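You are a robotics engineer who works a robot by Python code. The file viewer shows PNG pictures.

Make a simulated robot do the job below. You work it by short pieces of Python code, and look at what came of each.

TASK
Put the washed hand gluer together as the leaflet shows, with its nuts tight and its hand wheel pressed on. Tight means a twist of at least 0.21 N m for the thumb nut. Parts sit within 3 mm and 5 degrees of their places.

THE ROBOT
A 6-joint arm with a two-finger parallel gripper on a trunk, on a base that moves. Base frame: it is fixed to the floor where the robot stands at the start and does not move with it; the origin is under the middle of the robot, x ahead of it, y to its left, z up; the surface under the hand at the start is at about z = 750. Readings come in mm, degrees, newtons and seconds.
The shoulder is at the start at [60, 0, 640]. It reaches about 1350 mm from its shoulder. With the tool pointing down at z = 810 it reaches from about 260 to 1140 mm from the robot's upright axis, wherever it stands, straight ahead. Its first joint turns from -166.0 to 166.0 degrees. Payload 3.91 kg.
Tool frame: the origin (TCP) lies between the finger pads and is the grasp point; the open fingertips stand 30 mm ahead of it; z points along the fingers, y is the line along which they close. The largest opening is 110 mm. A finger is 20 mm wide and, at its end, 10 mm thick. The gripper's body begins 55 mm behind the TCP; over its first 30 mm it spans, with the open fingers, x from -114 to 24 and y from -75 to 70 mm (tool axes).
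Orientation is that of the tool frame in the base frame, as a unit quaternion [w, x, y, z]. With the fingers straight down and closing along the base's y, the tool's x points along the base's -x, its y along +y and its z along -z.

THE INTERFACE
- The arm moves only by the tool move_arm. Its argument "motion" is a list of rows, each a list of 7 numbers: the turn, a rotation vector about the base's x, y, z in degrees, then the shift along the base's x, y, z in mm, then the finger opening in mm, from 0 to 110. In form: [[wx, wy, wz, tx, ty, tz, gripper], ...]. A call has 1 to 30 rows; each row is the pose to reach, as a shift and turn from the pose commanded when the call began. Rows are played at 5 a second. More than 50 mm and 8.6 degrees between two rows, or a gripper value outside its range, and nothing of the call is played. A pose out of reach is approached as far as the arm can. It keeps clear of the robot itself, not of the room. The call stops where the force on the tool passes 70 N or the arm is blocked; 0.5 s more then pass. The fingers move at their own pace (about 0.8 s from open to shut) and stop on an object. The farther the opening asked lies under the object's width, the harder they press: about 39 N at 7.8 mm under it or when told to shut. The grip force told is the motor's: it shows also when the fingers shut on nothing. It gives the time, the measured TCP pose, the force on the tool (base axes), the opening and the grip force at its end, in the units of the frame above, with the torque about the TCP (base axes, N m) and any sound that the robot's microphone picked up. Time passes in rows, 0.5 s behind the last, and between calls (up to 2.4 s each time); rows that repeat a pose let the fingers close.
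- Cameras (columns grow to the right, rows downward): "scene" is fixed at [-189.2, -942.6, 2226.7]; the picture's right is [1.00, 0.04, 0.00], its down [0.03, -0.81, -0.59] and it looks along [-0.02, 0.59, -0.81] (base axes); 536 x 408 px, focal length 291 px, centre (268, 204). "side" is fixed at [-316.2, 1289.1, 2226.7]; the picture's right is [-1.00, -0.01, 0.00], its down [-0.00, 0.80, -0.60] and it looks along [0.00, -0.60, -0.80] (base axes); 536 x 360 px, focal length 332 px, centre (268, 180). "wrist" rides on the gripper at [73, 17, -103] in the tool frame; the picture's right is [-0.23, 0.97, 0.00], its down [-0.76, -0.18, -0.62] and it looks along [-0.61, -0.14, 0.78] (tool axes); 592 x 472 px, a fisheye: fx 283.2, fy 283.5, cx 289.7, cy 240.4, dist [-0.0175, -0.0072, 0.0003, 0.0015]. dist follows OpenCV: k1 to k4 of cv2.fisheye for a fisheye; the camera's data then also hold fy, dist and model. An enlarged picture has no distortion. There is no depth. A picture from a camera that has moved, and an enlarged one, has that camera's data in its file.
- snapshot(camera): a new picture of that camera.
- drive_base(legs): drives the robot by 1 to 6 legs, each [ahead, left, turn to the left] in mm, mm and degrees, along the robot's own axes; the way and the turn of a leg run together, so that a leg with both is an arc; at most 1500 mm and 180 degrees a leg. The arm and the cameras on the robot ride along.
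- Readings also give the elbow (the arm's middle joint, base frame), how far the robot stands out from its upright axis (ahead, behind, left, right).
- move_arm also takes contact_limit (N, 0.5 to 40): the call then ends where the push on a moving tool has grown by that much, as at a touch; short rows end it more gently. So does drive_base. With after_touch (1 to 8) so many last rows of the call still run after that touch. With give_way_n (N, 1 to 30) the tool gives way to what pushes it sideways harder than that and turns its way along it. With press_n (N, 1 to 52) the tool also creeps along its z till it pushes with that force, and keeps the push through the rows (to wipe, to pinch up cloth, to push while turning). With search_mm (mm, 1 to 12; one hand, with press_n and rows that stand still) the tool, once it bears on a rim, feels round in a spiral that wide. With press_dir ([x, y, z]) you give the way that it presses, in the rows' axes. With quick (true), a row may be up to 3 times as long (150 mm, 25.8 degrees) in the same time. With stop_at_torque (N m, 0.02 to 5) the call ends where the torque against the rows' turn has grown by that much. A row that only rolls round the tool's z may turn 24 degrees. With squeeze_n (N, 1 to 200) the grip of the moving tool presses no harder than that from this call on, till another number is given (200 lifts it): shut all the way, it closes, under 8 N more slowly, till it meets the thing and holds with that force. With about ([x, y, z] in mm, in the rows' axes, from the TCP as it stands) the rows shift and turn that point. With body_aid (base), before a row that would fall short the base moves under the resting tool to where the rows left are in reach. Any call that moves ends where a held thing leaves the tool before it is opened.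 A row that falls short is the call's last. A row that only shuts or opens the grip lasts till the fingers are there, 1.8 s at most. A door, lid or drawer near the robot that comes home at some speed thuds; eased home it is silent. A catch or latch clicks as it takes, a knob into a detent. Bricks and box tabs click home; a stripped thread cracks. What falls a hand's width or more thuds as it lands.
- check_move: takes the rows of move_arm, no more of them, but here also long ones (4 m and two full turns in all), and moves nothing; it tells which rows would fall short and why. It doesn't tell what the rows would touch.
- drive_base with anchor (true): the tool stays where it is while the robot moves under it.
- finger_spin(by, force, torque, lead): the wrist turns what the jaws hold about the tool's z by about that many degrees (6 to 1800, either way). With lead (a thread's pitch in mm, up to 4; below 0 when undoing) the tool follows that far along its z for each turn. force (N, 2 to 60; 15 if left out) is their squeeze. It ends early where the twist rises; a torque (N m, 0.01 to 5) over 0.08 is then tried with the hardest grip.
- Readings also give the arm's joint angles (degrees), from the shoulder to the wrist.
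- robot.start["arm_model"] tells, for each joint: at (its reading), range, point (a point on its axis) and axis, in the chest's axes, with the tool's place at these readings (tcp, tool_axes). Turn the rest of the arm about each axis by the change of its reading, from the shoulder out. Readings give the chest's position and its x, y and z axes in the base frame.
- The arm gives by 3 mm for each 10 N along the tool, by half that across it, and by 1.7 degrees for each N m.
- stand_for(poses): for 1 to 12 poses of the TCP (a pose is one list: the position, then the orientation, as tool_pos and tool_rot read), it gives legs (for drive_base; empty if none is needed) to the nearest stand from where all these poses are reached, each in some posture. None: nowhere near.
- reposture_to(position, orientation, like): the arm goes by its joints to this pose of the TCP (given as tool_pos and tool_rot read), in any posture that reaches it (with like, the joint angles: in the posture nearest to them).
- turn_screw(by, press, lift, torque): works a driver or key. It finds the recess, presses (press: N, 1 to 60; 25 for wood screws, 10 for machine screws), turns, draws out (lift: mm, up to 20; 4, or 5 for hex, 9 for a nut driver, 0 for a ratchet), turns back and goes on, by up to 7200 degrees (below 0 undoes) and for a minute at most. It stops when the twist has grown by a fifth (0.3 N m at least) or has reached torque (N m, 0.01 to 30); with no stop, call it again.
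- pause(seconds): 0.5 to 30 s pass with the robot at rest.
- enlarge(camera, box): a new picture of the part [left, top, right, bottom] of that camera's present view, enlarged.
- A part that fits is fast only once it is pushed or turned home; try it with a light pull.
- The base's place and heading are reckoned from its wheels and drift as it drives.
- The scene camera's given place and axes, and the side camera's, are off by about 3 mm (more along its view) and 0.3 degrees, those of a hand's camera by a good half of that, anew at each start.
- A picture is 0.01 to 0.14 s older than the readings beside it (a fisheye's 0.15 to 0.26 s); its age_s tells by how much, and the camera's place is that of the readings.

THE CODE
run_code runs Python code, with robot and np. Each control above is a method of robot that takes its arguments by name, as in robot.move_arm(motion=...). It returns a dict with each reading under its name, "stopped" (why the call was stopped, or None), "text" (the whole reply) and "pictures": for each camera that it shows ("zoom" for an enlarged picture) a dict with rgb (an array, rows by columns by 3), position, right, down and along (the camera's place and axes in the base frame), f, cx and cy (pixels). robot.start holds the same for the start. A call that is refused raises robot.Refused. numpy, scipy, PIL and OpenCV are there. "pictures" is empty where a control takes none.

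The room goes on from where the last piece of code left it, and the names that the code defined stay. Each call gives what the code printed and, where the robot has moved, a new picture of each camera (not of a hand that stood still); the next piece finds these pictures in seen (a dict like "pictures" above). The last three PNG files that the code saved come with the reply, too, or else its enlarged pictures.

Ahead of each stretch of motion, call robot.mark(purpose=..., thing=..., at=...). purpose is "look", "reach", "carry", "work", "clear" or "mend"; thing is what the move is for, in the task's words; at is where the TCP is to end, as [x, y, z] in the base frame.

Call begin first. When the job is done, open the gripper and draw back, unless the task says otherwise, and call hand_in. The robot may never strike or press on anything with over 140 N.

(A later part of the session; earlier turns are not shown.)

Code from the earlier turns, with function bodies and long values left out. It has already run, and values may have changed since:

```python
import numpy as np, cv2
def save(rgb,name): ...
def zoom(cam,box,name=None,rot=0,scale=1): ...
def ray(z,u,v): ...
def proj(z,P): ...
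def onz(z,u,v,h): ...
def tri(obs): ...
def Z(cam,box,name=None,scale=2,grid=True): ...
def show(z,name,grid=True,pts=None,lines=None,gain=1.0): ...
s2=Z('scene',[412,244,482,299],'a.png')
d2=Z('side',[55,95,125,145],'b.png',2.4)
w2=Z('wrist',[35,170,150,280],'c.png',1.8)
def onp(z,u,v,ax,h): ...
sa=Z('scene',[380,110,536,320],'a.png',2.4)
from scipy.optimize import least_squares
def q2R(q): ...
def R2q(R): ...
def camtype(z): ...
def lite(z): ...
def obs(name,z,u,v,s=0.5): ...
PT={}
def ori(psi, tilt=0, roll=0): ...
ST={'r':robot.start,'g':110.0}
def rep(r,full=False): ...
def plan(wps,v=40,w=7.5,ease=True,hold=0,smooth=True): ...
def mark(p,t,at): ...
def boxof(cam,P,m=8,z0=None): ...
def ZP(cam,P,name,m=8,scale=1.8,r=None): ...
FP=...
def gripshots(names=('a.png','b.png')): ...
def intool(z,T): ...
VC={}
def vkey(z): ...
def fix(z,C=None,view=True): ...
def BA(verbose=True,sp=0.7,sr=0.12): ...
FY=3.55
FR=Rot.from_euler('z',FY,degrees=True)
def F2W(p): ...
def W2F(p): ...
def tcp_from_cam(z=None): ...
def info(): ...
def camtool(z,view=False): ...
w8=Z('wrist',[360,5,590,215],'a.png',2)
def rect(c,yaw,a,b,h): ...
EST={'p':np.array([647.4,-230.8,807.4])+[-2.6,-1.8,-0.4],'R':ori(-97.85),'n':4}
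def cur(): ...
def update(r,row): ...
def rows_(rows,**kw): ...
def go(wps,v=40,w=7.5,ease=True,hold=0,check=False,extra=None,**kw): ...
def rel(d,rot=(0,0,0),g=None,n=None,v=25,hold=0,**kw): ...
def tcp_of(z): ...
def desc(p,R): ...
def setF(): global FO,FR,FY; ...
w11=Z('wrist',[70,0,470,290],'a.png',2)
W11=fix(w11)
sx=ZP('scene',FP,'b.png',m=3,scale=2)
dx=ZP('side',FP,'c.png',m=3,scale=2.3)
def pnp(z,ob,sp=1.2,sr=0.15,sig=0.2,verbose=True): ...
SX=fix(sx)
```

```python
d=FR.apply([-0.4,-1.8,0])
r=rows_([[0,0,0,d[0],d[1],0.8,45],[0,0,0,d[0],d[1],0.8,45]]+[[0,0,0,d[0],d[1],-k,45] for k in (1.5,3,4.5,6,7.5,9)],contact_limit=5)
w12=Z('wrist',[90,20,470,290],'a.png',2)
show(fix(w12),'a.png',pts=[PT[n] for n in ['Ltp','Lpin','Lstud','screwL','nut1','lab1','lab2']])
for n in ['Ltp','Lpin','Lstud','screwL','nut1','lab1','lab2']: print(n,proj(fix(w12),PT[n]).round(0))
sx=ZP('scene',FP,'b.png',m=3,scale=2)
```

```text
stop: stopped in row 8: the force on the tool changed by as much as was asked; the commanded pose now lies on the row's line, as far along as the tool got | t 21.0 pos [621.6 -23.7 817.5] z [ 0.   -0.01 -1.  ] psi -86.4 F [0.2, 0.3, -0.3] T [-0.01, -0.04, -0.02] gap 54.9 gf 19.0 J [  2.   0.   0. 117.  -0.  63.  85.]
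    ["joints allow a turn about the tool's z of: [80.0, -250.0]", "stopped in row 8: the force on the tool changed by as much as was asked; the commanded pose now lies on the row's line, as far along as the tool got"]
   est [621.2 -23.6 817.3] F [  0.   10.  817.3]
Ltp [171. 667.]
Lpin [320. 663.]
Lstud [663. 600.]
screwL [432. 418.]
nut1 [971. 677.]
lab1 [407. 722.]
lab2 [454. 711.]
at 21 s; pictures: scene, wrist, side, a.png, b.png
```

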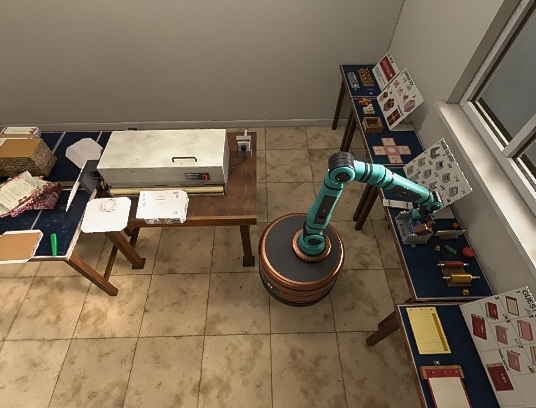

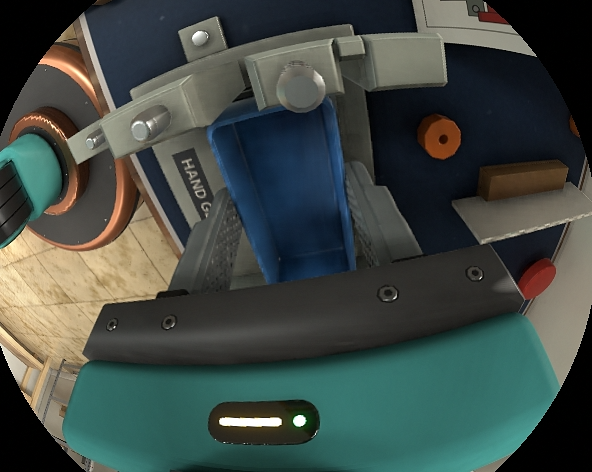

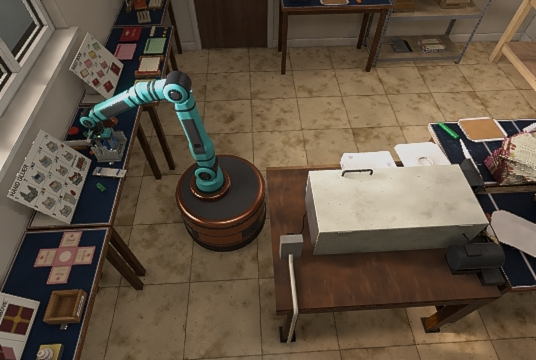

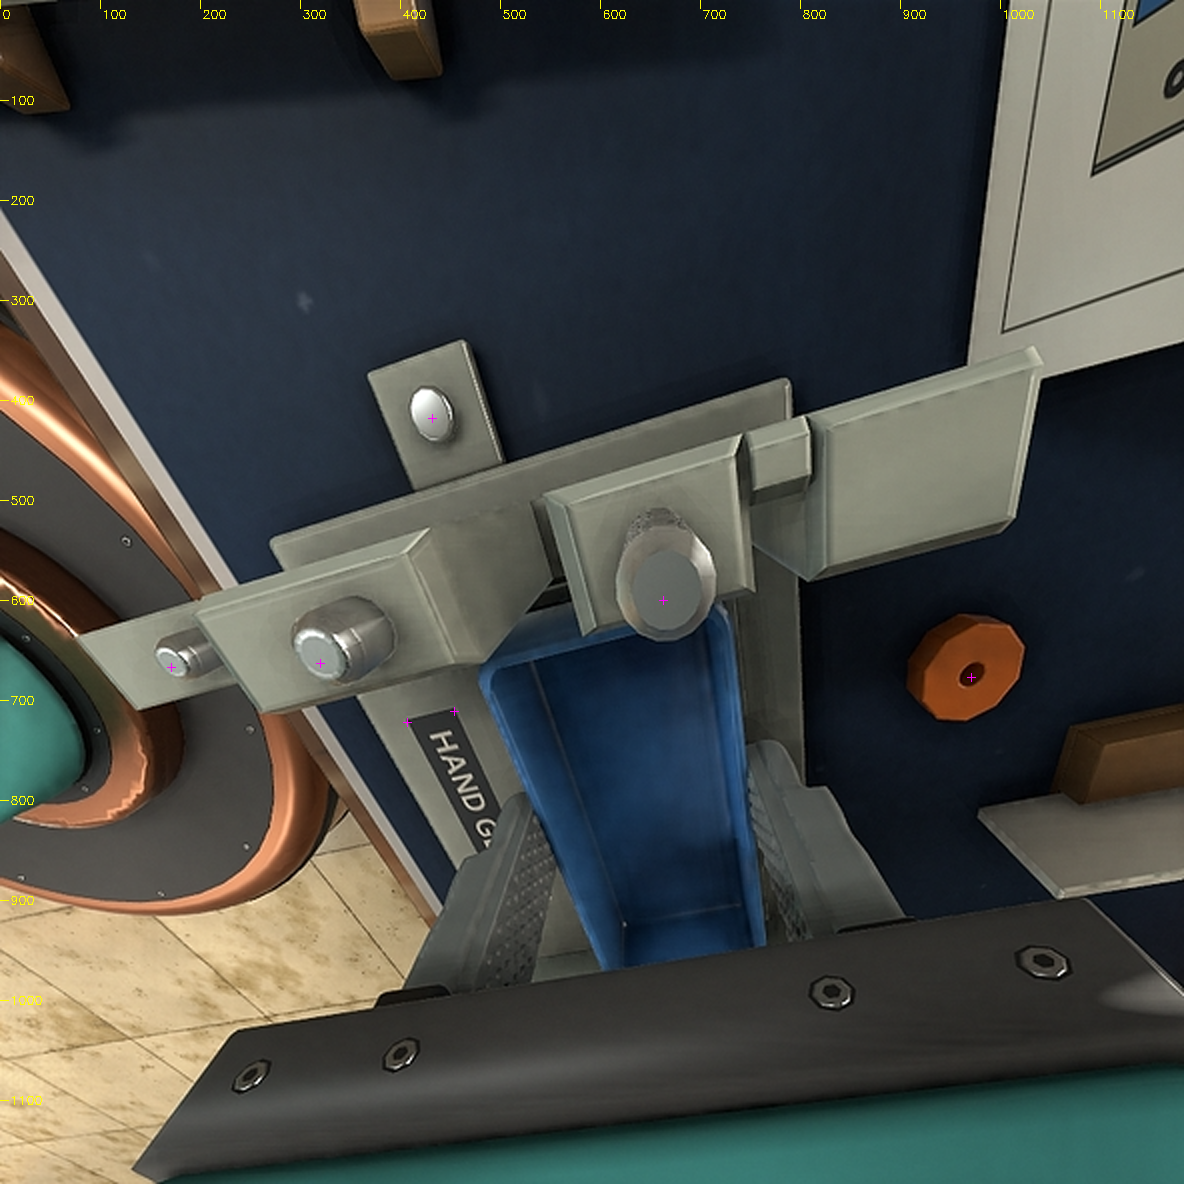

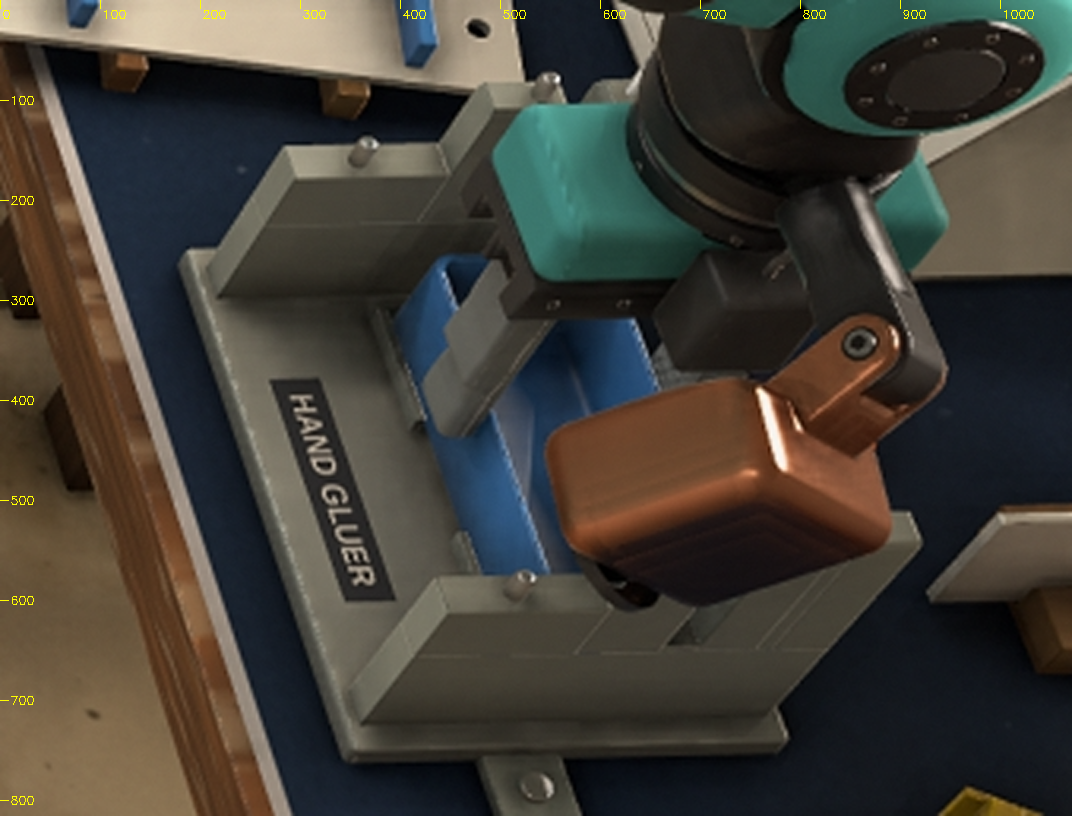

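```python
for n,(u,v) in {'Ltp':(170,661),'Lpin':(317,655),'Lstud':(666,593),'screwL':(432,414),'nut1':(971,675),'lab1':(405,718),'lab2':(454,707)}.items(): obs(n,w12,u,v,0.15)
obs('redA',w8,150,853,0.5)
BA(verbose=['Lpin','Lstud','Ltp','Rstud','redA','yelA','nut1'],sp=0.9); setF(); print(desc(*tcp_of(w12)))
def circle(c,axis,r,n=36):
    a=np.array(axis,float); a/=np.linalg.norm(a); b=np.cross(a,[0,0,1.]) if abs(a[2])<0.9 else np.cross(a,[1.,0,0]); b/=np.linalg.norm(b); d=np.cross(a,b)
    t=np.linspace(0,2*np.pi,n+1); return np.array(c)+r*(np.outer(np.cos(t),b)+np.outer(np.sin(t),d))
S2,D2,W2,W8=[fix(z) for z in (s2,d2,w2,w8)]
print('yelB',tri([(S2,1019,494),(W2,659,803),(W8,1143,784)]))
print('redB',tri([(S2,863,303),(D2,493,473),(W2,759,740)]))
print('yel collarA',tri([(S2,536,503),(D2,957,304),(W2,347,545),(W8,282,1098)]))
print('yel collarB',tri([(S2,912,496),(W2,600,757),(W8,915,865)]))
print('red collarA',tri([(S2,447,312),(D2,914,459),(W2,495,494),(W8,236,808)]))
print('red collarB',tri([(S2,810,305),(D2,545,471),(W2,733,715)]))
```

```text
Lpin [602.9  41.4 873.7] [0.4 0.2 0.4 0.1 0.2 0.1]
Lstud [632.   43.1 885.2] [0.3 0.  0.3 0.2 0.1 0.1]
Ltp [560.6  38.8 840.7] [0.2 0.4 0.3 0.2 0.  0. ]
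Rstud [ 641.1 -108.2  885.2] [0.3 0.8 0.2 0.4 0.1]
nut1 [718.2 -11.9 765.4] [0.3 0.2 0.1 0.1 0.2 0.1 0. ]
redA [ 687.6 -258.8  774.6] [0.1 0.3 1.  0.1 0.1]
yelA [ 691.8 -333.6  782. ] [0.3 0.1 1.1 0.3]
{'scene': array([-1.3 ,  0.45, -1.14, -0.07, -0.14, -0.13]), 'side': array([ 0.02,  1.08,  2.03, -0.07,  0.14,  0.03]), 'wrist': array([-1.38,  1.72,  2.15, -0.18,  0.09, -0.06])} cost 28.742335208843773
(np.float64(532.9), np.float64(348.4), np.float64(1254.9)) [-0.24  0.16  0.09 -0.01  0.03 -0.02]
(np.float64(570.6), np.float64(88.6), np.float64(1110.9)) [ 0.75  0.75 -0.33 -0.01  0.05 -0.01]
(np.float64(624.0), np.float64(-42.2), np.float64(1070.6)) [ 0.25 -0.45  1.04 -0.03 -0.17  0.07]
(np.float64(634.0), np.float64(50.2), np.float64(940.0)) [-1.04 -0.29 -0.62  0.08  0.06  0.02]
(np.float64(633.3), np.float64(51.4), np.float64(920.0)) [ 0.06  0.24  0.03 -0.11  0.06 -0.08]
(np.float64(652.0), np.float64(-225.1), np.float64(938.0)) [-0.2   0.07  0.12 -0.01 -0.01 -0.  ]
[622.04 -33.44   0.  ] 3.5178484225248026
W [620.9 -23.9 817.4] F [ -0.6   9.6 817.4] zF(deg) [ 0.  -0.5] psiF -89.86
yelB (array([ 881.04, -322.61,  781.98]), array([1.65, 2.12, 0.49]))
redB (array([ 858.04, -248.79,  775.5 ]), array([1.21, 0.38, 1.56]))
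yel collarA (array([ 711.52, -332.3 ,  782.7 ]), array([1.2 , 0.11, 1.06, 1.09]))
yel collarB (array([ 844.68, -324.31,  782.56]), array([0.59, 0.92, 0.93]))
red collarA (array([ 707.24, -257.6 ,  775.48]), array([1.09, 0.92, 1.34, 0.47]))
red collarB (array([ 839.93, -249.96,  775.05]), array([0.41, 0.36, 0.74]))
at 21 s; pictures: none, as the robot has not moved
```

```python
fa=fix(sa); print('guest leaflet',onz(fa,930,912,760),onz(fa,1243,822,1017))
p,R=tcp_of(w12); EST.update(p=p,R=R,n=3)
mark('clear','tray',F2W([0,10,925]))
rows_([[0,0,0,0,0,0,66],[0,0,0,0,0,0,66],[0,0,0,0,0,15,66],[0,0,0,0,0,50,66],[0,0,0,0,0,90,66],[0,0,0,0,-8,112,66]])
wt=Z('wrist',[120,0,450,290],'b.png',2)
mark('reach','glue roller',[778.1,-328.3,805])
go([((660,-130,935),ori(-62),66),((760,-305,905),ori(-5),64),((778.1,-328.3,870),ori(3.45),62),((778.1,-328.3,842),None,62)],v=[40,40,30,25])
w13=Z('wrist',[150,20,450,290],'a.png',2)
yc=np.array([778.1,-328.3,782.5]); ya=np.array([np.cos(np.radians(3.45)),np.sin(np.radians(3.45)),0])
def roller_lines(c,a,r,Lb=50,ends=(-87,103)):
    L=[circle(c+a*s,a,r) for s in (-Lb,Lb)]+[circle(c+a*s,a,7.5) for s in (-68.7,-64.7,64.7,68.7)]+[circle(c+a*s,a,5) for s in ends]
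    return L
show(fix(w13),'a.png',lines=roller_lines(yc,ya,22))
```

```text
guest leaflet [ 743.14 -466.2   760.  ] [ 893.76 -456.2  1017.  ]
stop: None | t 22.9 pos [619.  -29.2 928.2] z [ 0.   -0.01 -1.  ] psi -86.4 F [0.0, 0.0, 0.0] T [0.04, 0.01, -0.01] gap 66.1 gf 0.1 J [  3.  -3.   0. 108.  -0.  75.  84.]
    ["joints allow a turn about the tool's z of: [80.0, -250.0]"]
   meas-est [-2.1  2.3 -0.9] [ 0.16 -0.   -0.09]
   est [620.4 -31.3 929.1] F [ -1.5   2.2 929.1]
stop: None | t 27.0 pos [ 778.5 -331.7  842.5] z [-0.01  0.   -1.  ] psi 3.3 F [0.3, 0.3, -1.2] T [-0.02, 0.03, -0.04] gap 62.7 gf 0.1 J [ 25.  21.   0.  87.   0.  72. -28.]
    ["joints allow a turn about the tool's z of: [200.0, -140.0]"]
   meas-est [ 0.5 -3.5  0.6] [ 0.15  0.35 -0.07]
   est [ 778.2 -329.   842.1] F [ 137.7 -304.6  842.1]
at 27 s; pictures: scene, wrist, side, b.png, a.png
```

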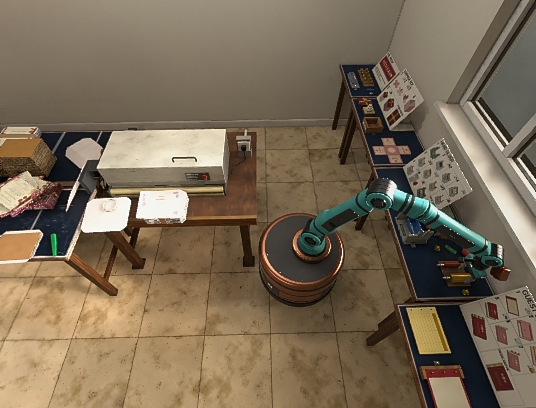

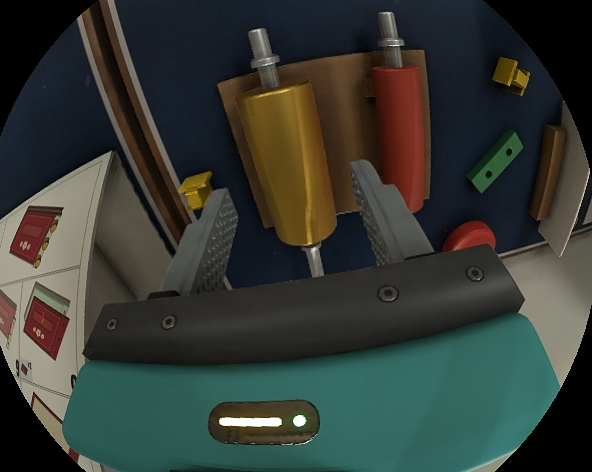

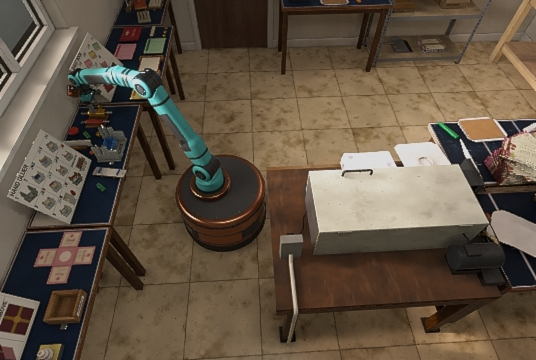

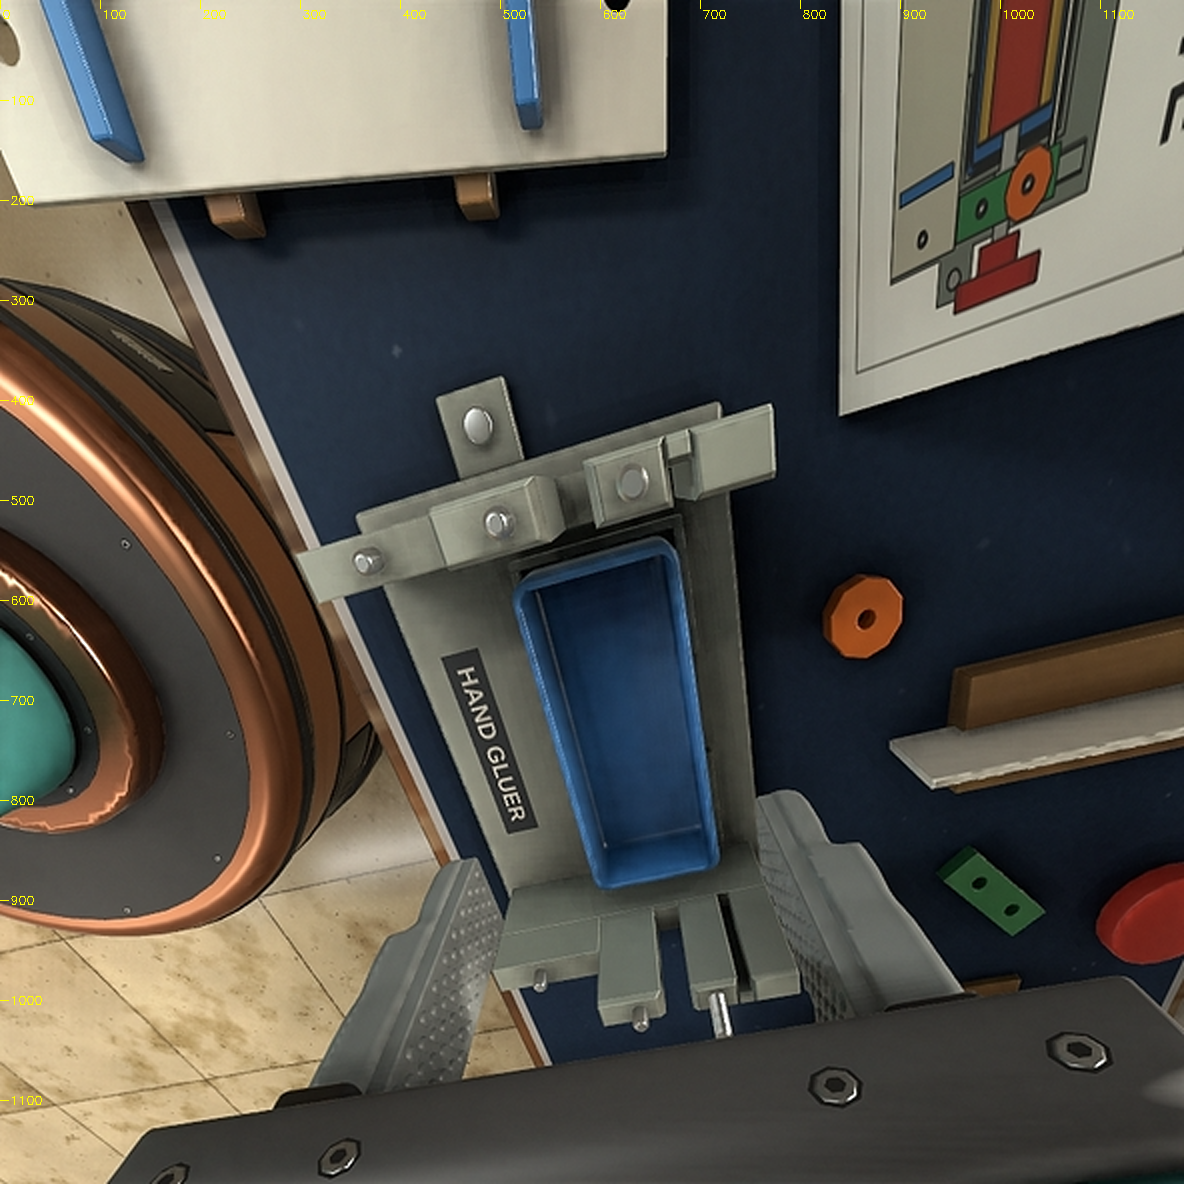

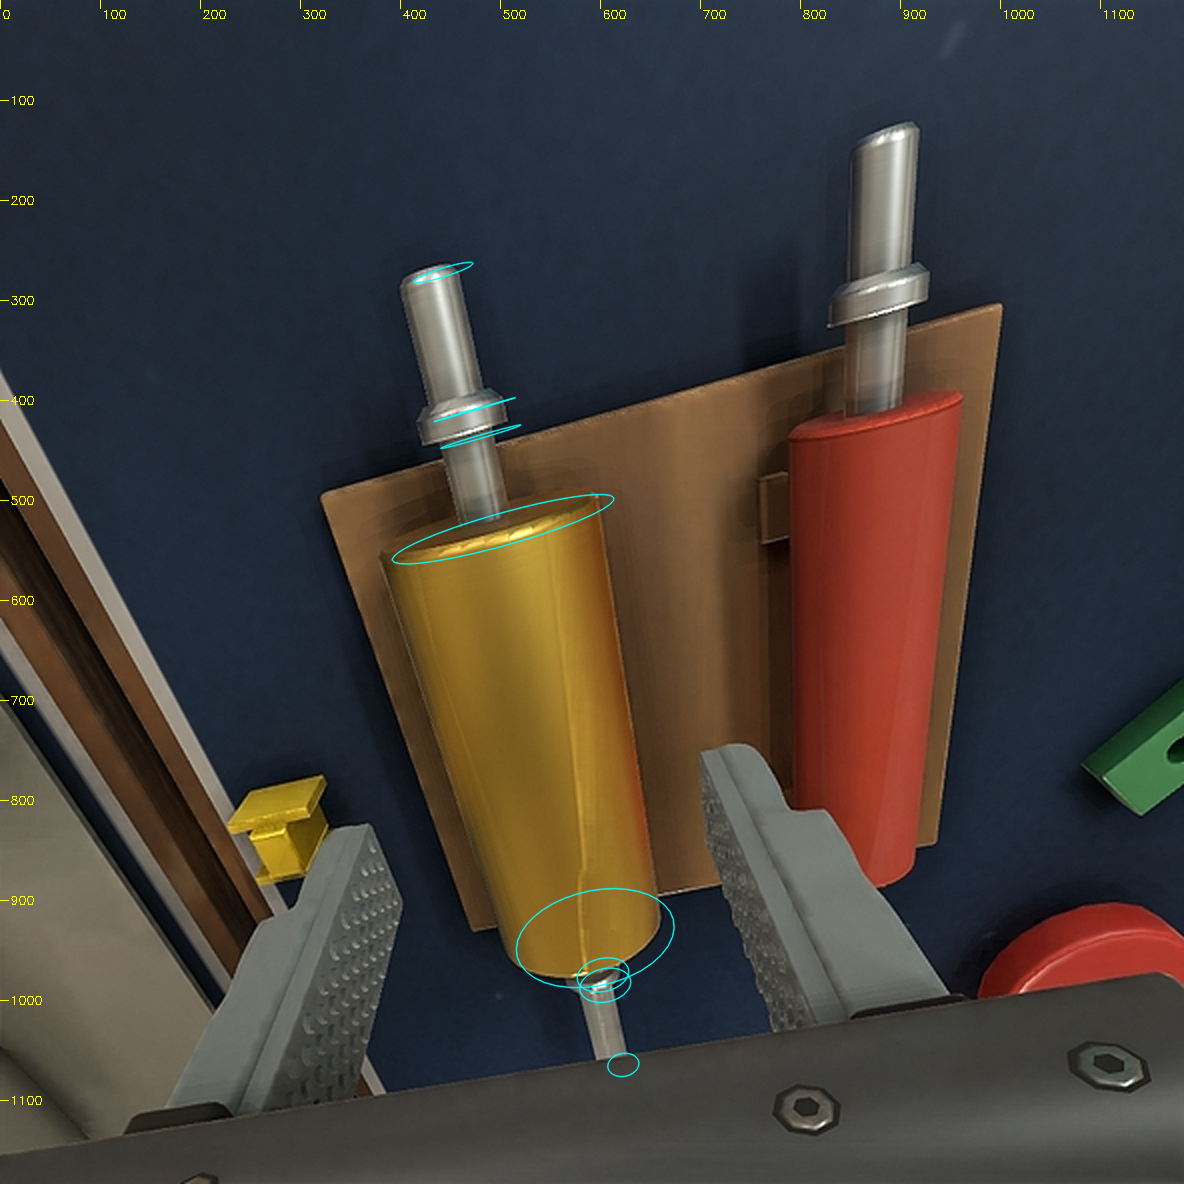

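```python
C=camtool(w13)
for u,v in [(428,272),(463,417),(490,528),(609,1055)]: print(onz(C,u,v,59.8).round(1))
for u,v in [(882,132),(878,295),(876,417)]: print('red',onz(C,u,v,66.8).round(1))
for u,v in [(371,824),(403,905),(700,754),(703,845)]: print('tip',onz(C,u,v,30).round(1))
wsp2=Z('wrist',[168,160,228,220],'b.png',1.5)
wx=Z('wrist',[430,35,590,265],'c.png',2)
```

```text
[87.5  1.1 59.8]
[68.1  1.3 59.8]
[50.4  1.4 59.8]
[-98.   -0.2  59.8]
red [87.4 74.3 66.8]
red [68.  74.8 66.8]
red [50.7 75.4 66.8]
tip [  9.5 -33.2  30. ]
tip [-10.6 -33.5  30. ]
tip [ 9.4 32.8 30. ]
tip [-10.4  31.7  30. ]
at 27 s; pictures: b.png, c.png
```

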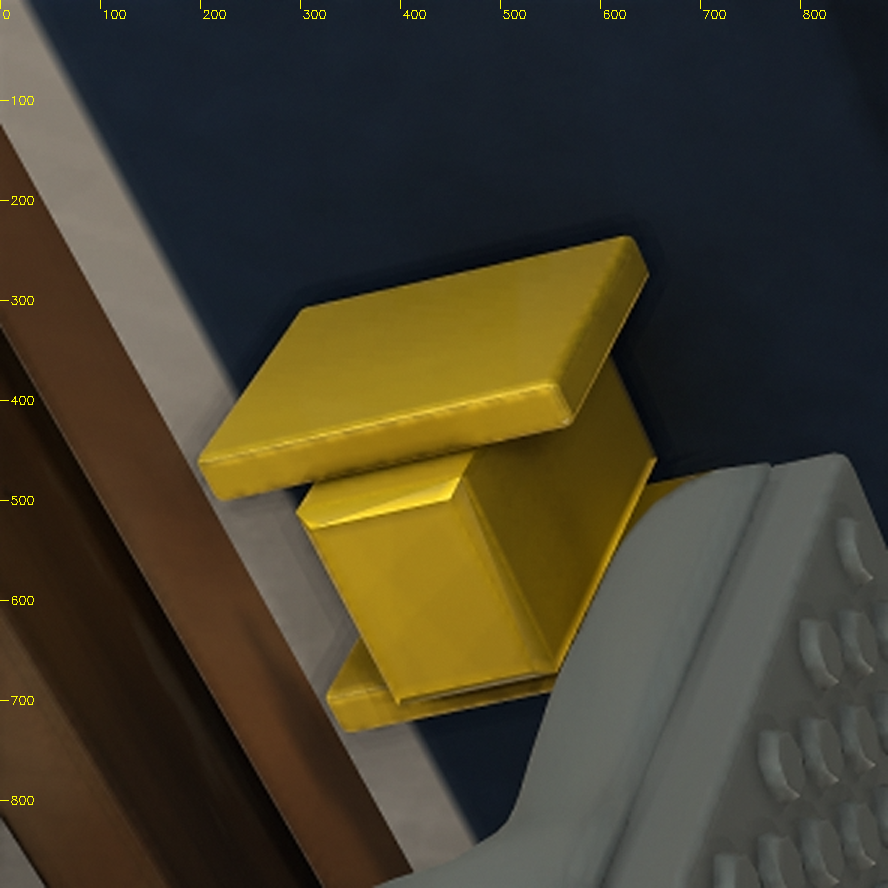

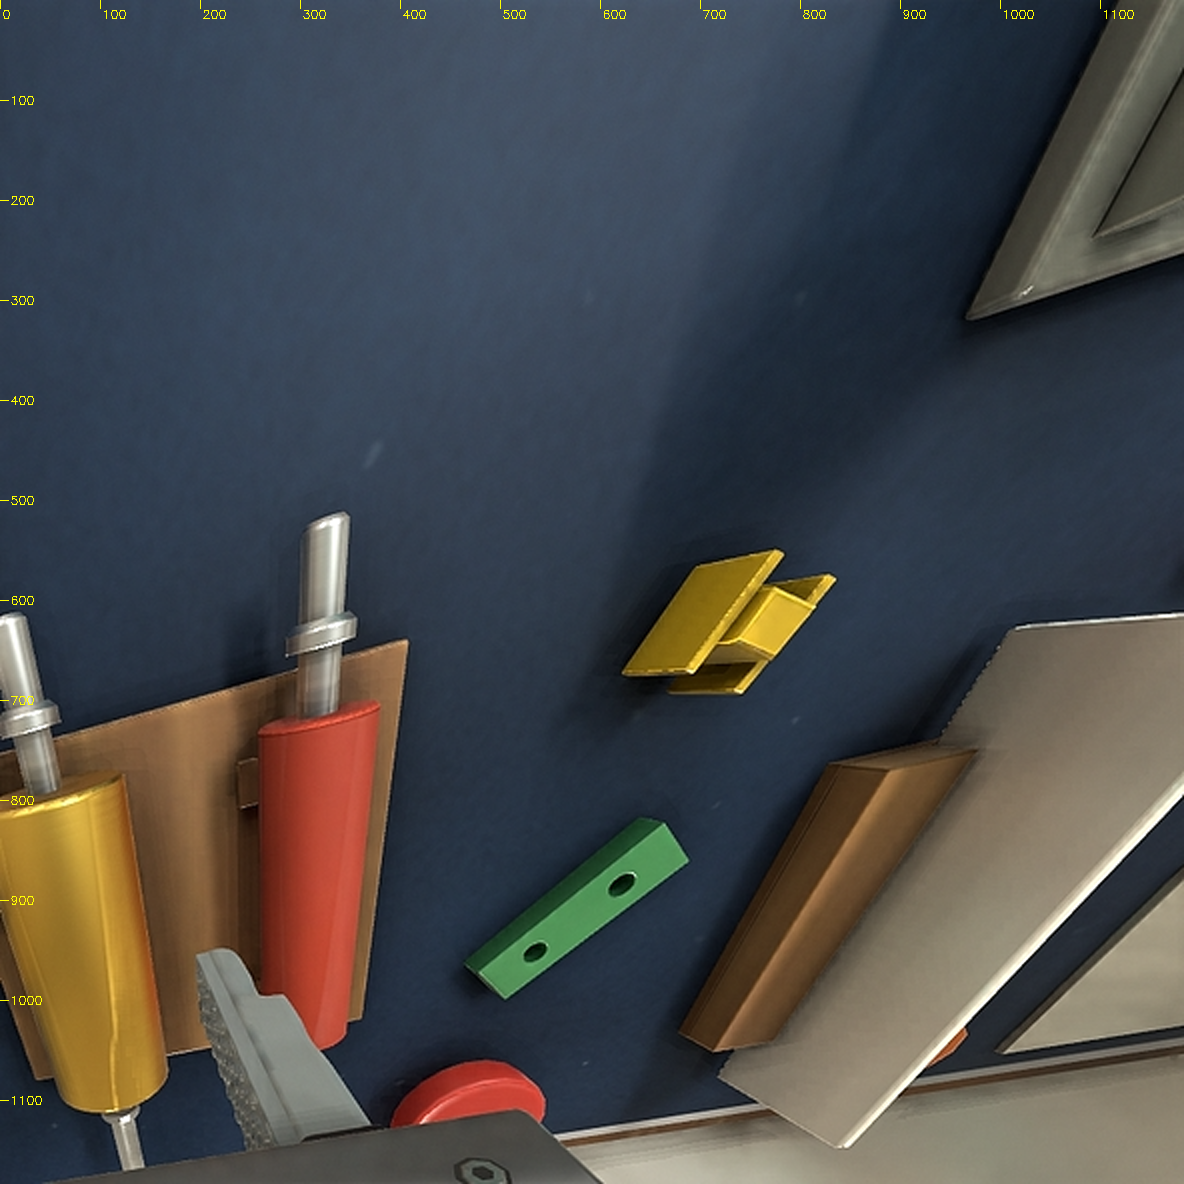

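```python
d=[-1.2,1.0,-37.5]
rows_([[0,0,.1,-.6,.5,-16,62],[0,0,.2,-1.2,1,-30,60],[0,0,.2,*d,58],[0,0,.2,*d,58],[0,0,.2,*d,30],[0,0,.2,*d,30]],squeeze_n=40)
w14=Z('wrist',[170,20,420,290],'a.png',2)
C=camtool(w14)
show(C,'a.png',lines=roller_lines(np.array([0,-0.5,22.3]),np.array([-1.,0,0]),22))
```

```text
stop: None | t 28.8 pos [ 779.7 -328.6  805. ] z [-0.01  0.   -1.  ] psi 3.4 F [-0.4, 0.3, -0.9] T [0.01, -0.05, 0.03] gap 43.3 gf 38.3 J [ 25.  22.   0.  90.   0.  68. -28.]
    ['mean force: [-0.14, 0.01, -0.12]', "joints allow a turn about the tool's z of: [200.0, -140.0]"]
   meas-est [ 2.6 -0.8  0.7] [ 0.25  0.37 -0.23]
   est [ 777.5 -328.2  804.8] F [ 137.1 -303.7  804.8]
at 29 s; pictures: scene, wrist, side, a.png
```

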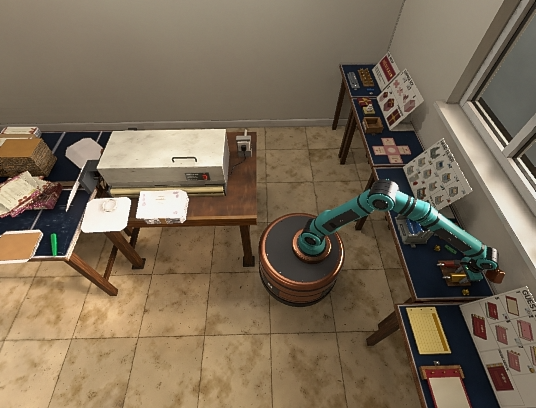

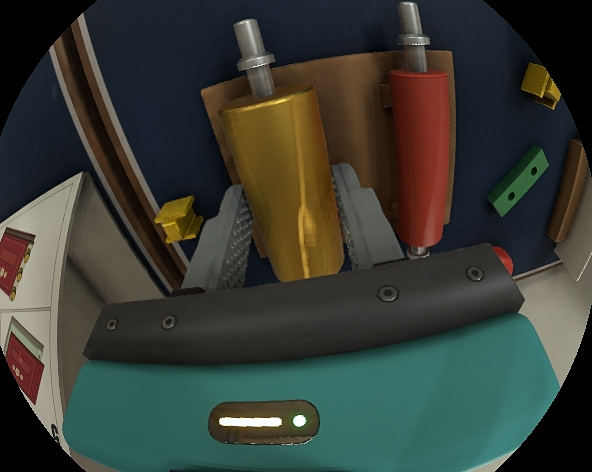

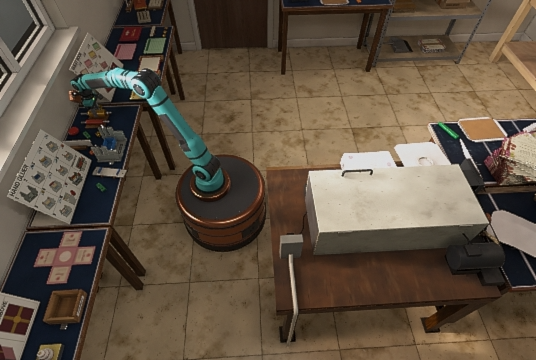

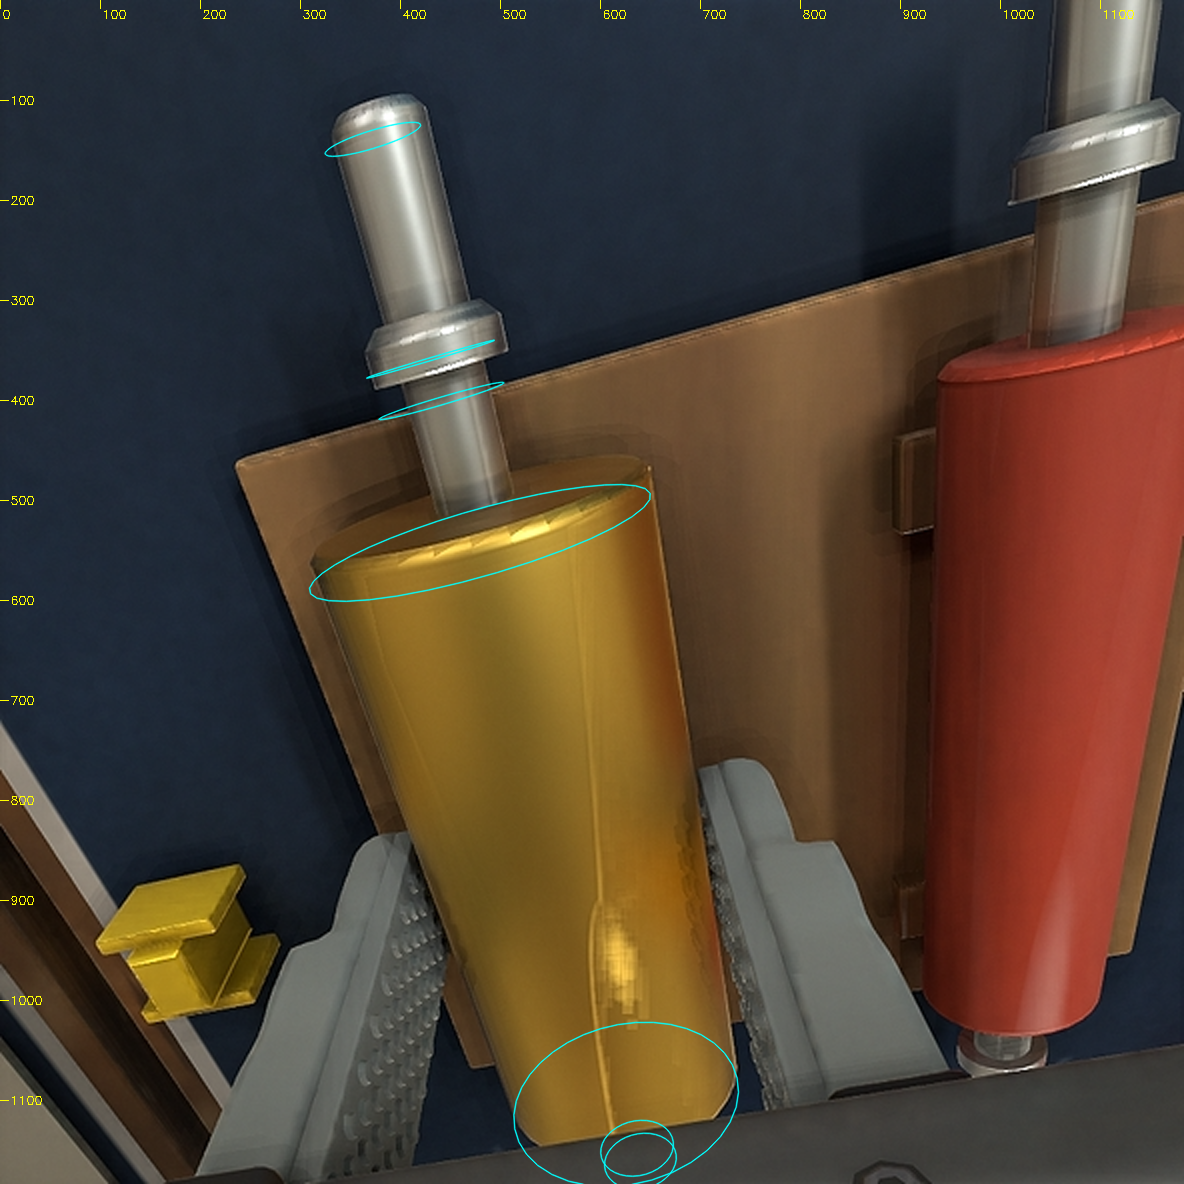

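```python
PS=FY-90
p,R=cur(); EST['p']=p+[2,0,0]
mark('carry','glue roller',F2W([0,-3.3,835]))
p,R=cur()
go([((p[0],p[1],850),None,None),((755,-285,915),ori(-15),None),((660,-125,945),ori(-70),None),(F2W([2,-15,943]),ori(PS),None),(F2W([0,-3.3,925]),None,None),(F2W([0,-3.3,897]),None,None)],v=[25,40,40,40,20,15])
def look(name='a.png',box=(150,0,430,280),pts=('Ltp','Lpin','Lstud','screwL','nut1','lab1','lab2'),scale=2):
    z=Z('wrist',box,None,scale); show(z,name)
    zz=fix(z)
    print({n:tuple(int(x) for x in proj(zz,PT[n]).round(0)) for n in pts}); return z
w15=look(box=(170,0,450,220))
```

```text
stop: None | t 33.0 pos [619.2 -33.9 897.5] z [ 0.    0.01 -1.  ] psi -86.4 F [0.4, -0.3, -4.5] T [0.03, -0.01, -0.02] gap 43.3 gf 38.9 J [  4.  -2.   0. 111.   0.  71.  83.]
    ["joints allow a turn about the tool's z of: [90.0, -250.0]"]
   meas-est [-2.9  2.6  0.5] [ 0.43 -0.2   0.02]
   est [621.7 -36.2 897.1] F [ -0.6  -2.8 897.1]
{'Ltp': (89, 631), 'Lpin': (271, 562), 'Lstud': (483, 491), 'screwL': (272, 445), 'nut1': (816, 717), 'lab1': (225, 770), 'lab2': (277, 757)}
at 33 s; pictures: scene, wrist, side, a.png
```

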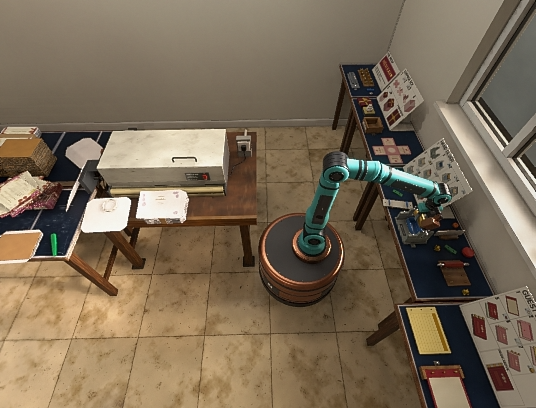

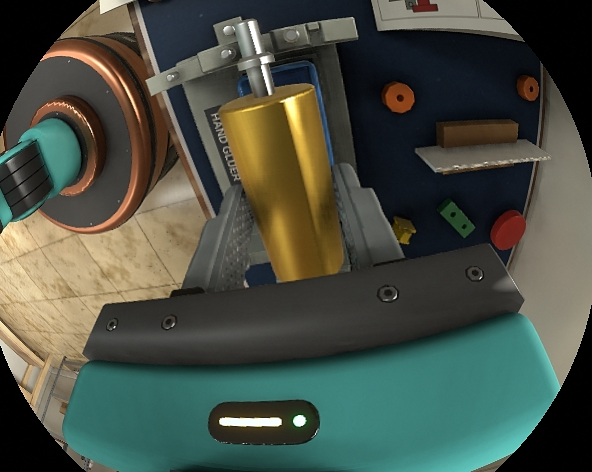

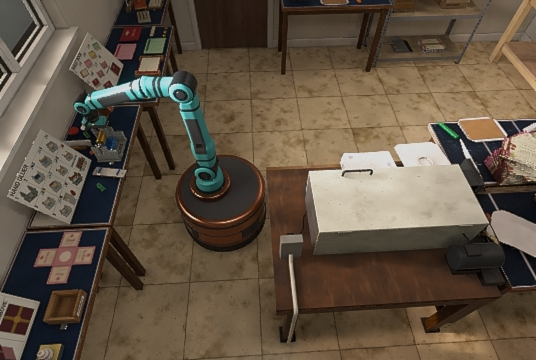

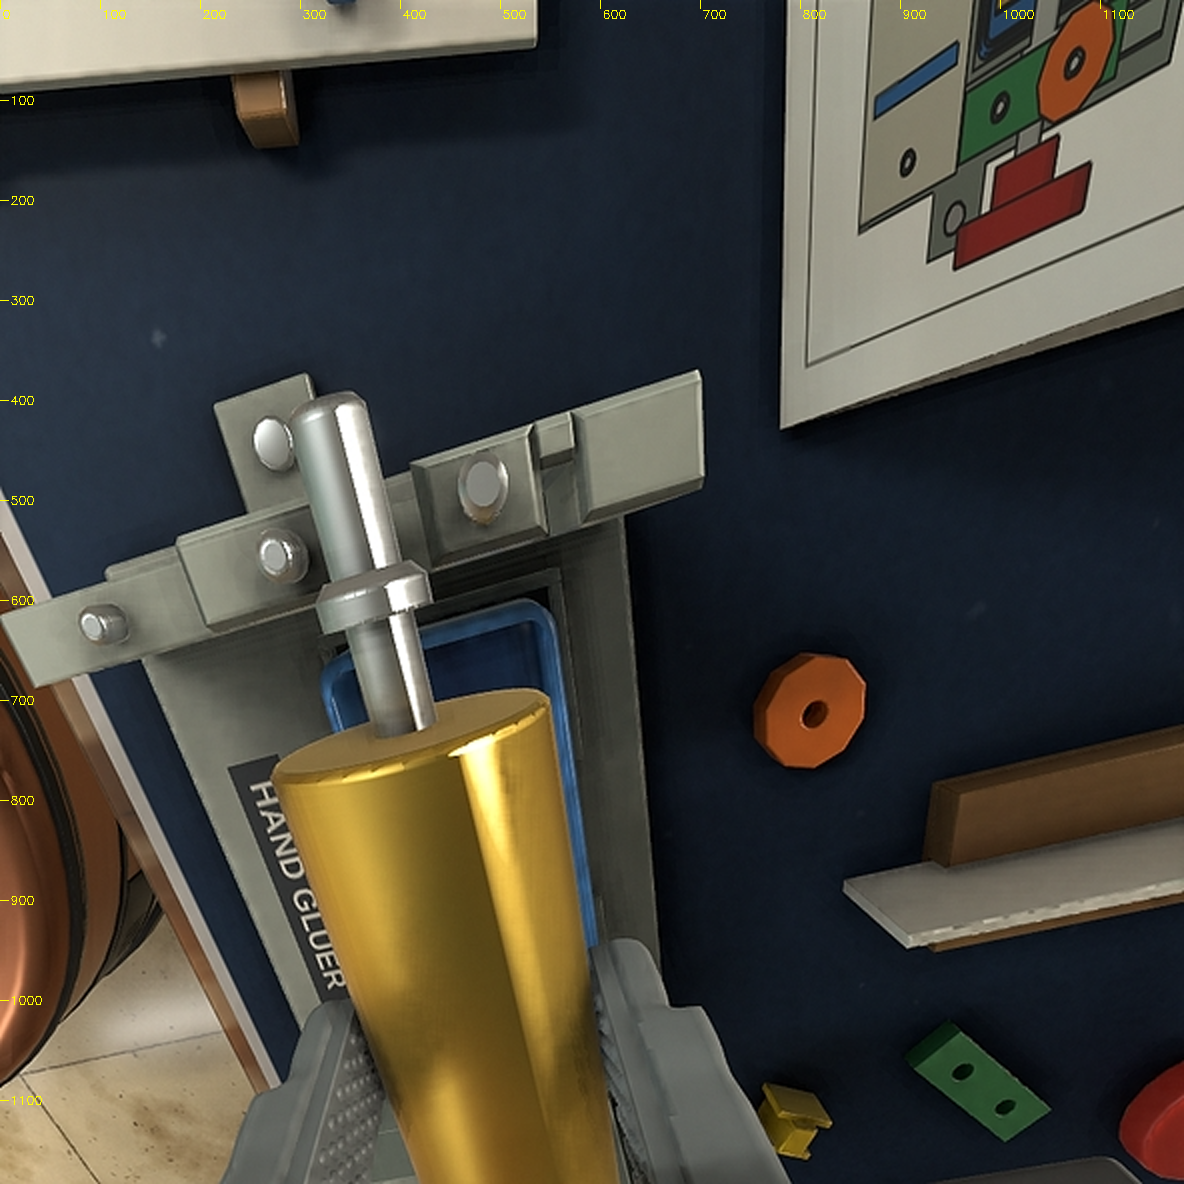

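```python
pT,RT=pnp(w15,{'Ltp':(94,626),'Lpin':(274,556),'Lstud':(483,484),'screwL':(273,443),'nut1':(814,714),'lab1':(228,768),'lab2':(277,755),'cap2a':(962,1071),'cap2b':(1005,1106)},sp=1.5,sr=0.2)
W=fix(w15); h=pT[2]-22.3
for nm,pp in {'axle end':[(292,428),(369,408)],'axle at collar':[(329,583),(402,565)],'collar inner':[(322,634),(433,601)],'collar outer':[(328,586),(412,560)],'body':[(272,772),(550,700)],'body far':[(418,1180),(618,1180)]}.items():
    q=[W2F(onz(W,u,v,h)) for u,v in pp]; print(nm,q[0].round(1),q[1].round(1),((q[0]+q[1])/2).round(1))
print('wall inner',[W2F(onz(W,u,v,863)).round(1) for u,v in [(216,631),(430,569),(548,534),(582,526),(704,488)]])
```

```text
pnp res [0.23 0.13 0.17 0.23 0.24 0.42 0.33 0.12 0.12] corr [-0.46  1.97 -1.22  0.09  0.09  0.1 ] 
   W [619.1 -35.  899.7] F [ -3.   -1.4 899.7] zF(deg) [0.35 0.49] psiF -90.02
axle end [ -6.9  86.7 877.4] [  2.8  86.3 877.4] [ -2.1  86.5 877.4]
axle at collar [ -7.8  71.4 877.4] [  2.4  71.  877.4] [ -2.7  71.2 877.4]
collar inner [-10.7  66.3 877.4] [  5.4  66.3 877.4] [ -2.6  66.3 877.4]
collar outer [ -8.   71.1 877.4] [  3.9  71.2 877.4] [ -2.1  71.2 877.4]
body [-24.4  51.4 877.4] [ 19.1  51.2 877.4] [ -2.6  51.3 877.4]
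body far [-25.3 -33.9 877.4] [ 18.6 -44.3 877.4] [ -3.4 -39.1 877.4]
wall inner [array([-29.2,  70.1, 863. ]), array([  5.3,  69.9, 863. ]), array([ 23.2,  69.9, 863. ]), array([ 28.2,  69.7, 863. ]), array([ 45.6,  69.8, 863. ])]
at 33 s; pictures: none, as the robot has not moved
```

```python
d=FR.apply([3.0,-2.1,0]); g=ST['g']
r=rows_([[0,0,.3,d[0],d[1],-2,g]]+[[0,0,.3,d[0],d[1],-k,g] for k in (6,10,15,20,25,30,35,40,45,50,55,59,62,65,68)],contact_limit=8)
w16=look(box=(120,0,450,240))
```

```text
stop: stopped in row 16: the force on the tool changed by as much as was asked; the commanded pose now lies on the row's line, as far along as the tool got | t 36.6 pos [624.2 -36.9 835.9] z [-0.01  0.01 -1.  ] psi -86.4 F [-4.5, -0.7, -3.6] T [0.2, 0.11, -0.14] gap 43.3 gf 39.4 J [  4.   0.   0. 115.   0.  65.  82.]
    ["joints allow a turn about the tool's z of: [90.0, -250.0]", "stopped in row 16: the force on the tool changed by as much as was asked; the commanded pose now lies on the row's line, as far along as the tool got"]
   est [624.  -37.1 836.8] F [  1.7  -3.8 836.8]
{'Ltp': (94, 624), 'Lpin': (242, 525), 'Lstud': (552, 385), 'screwL': (372, 415), 'nut1': (959, 711), 'lab1': (343, 762), 'lab2': (395, 749)}
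at 37 s; pictures: scene, wrist, side, a.png
```

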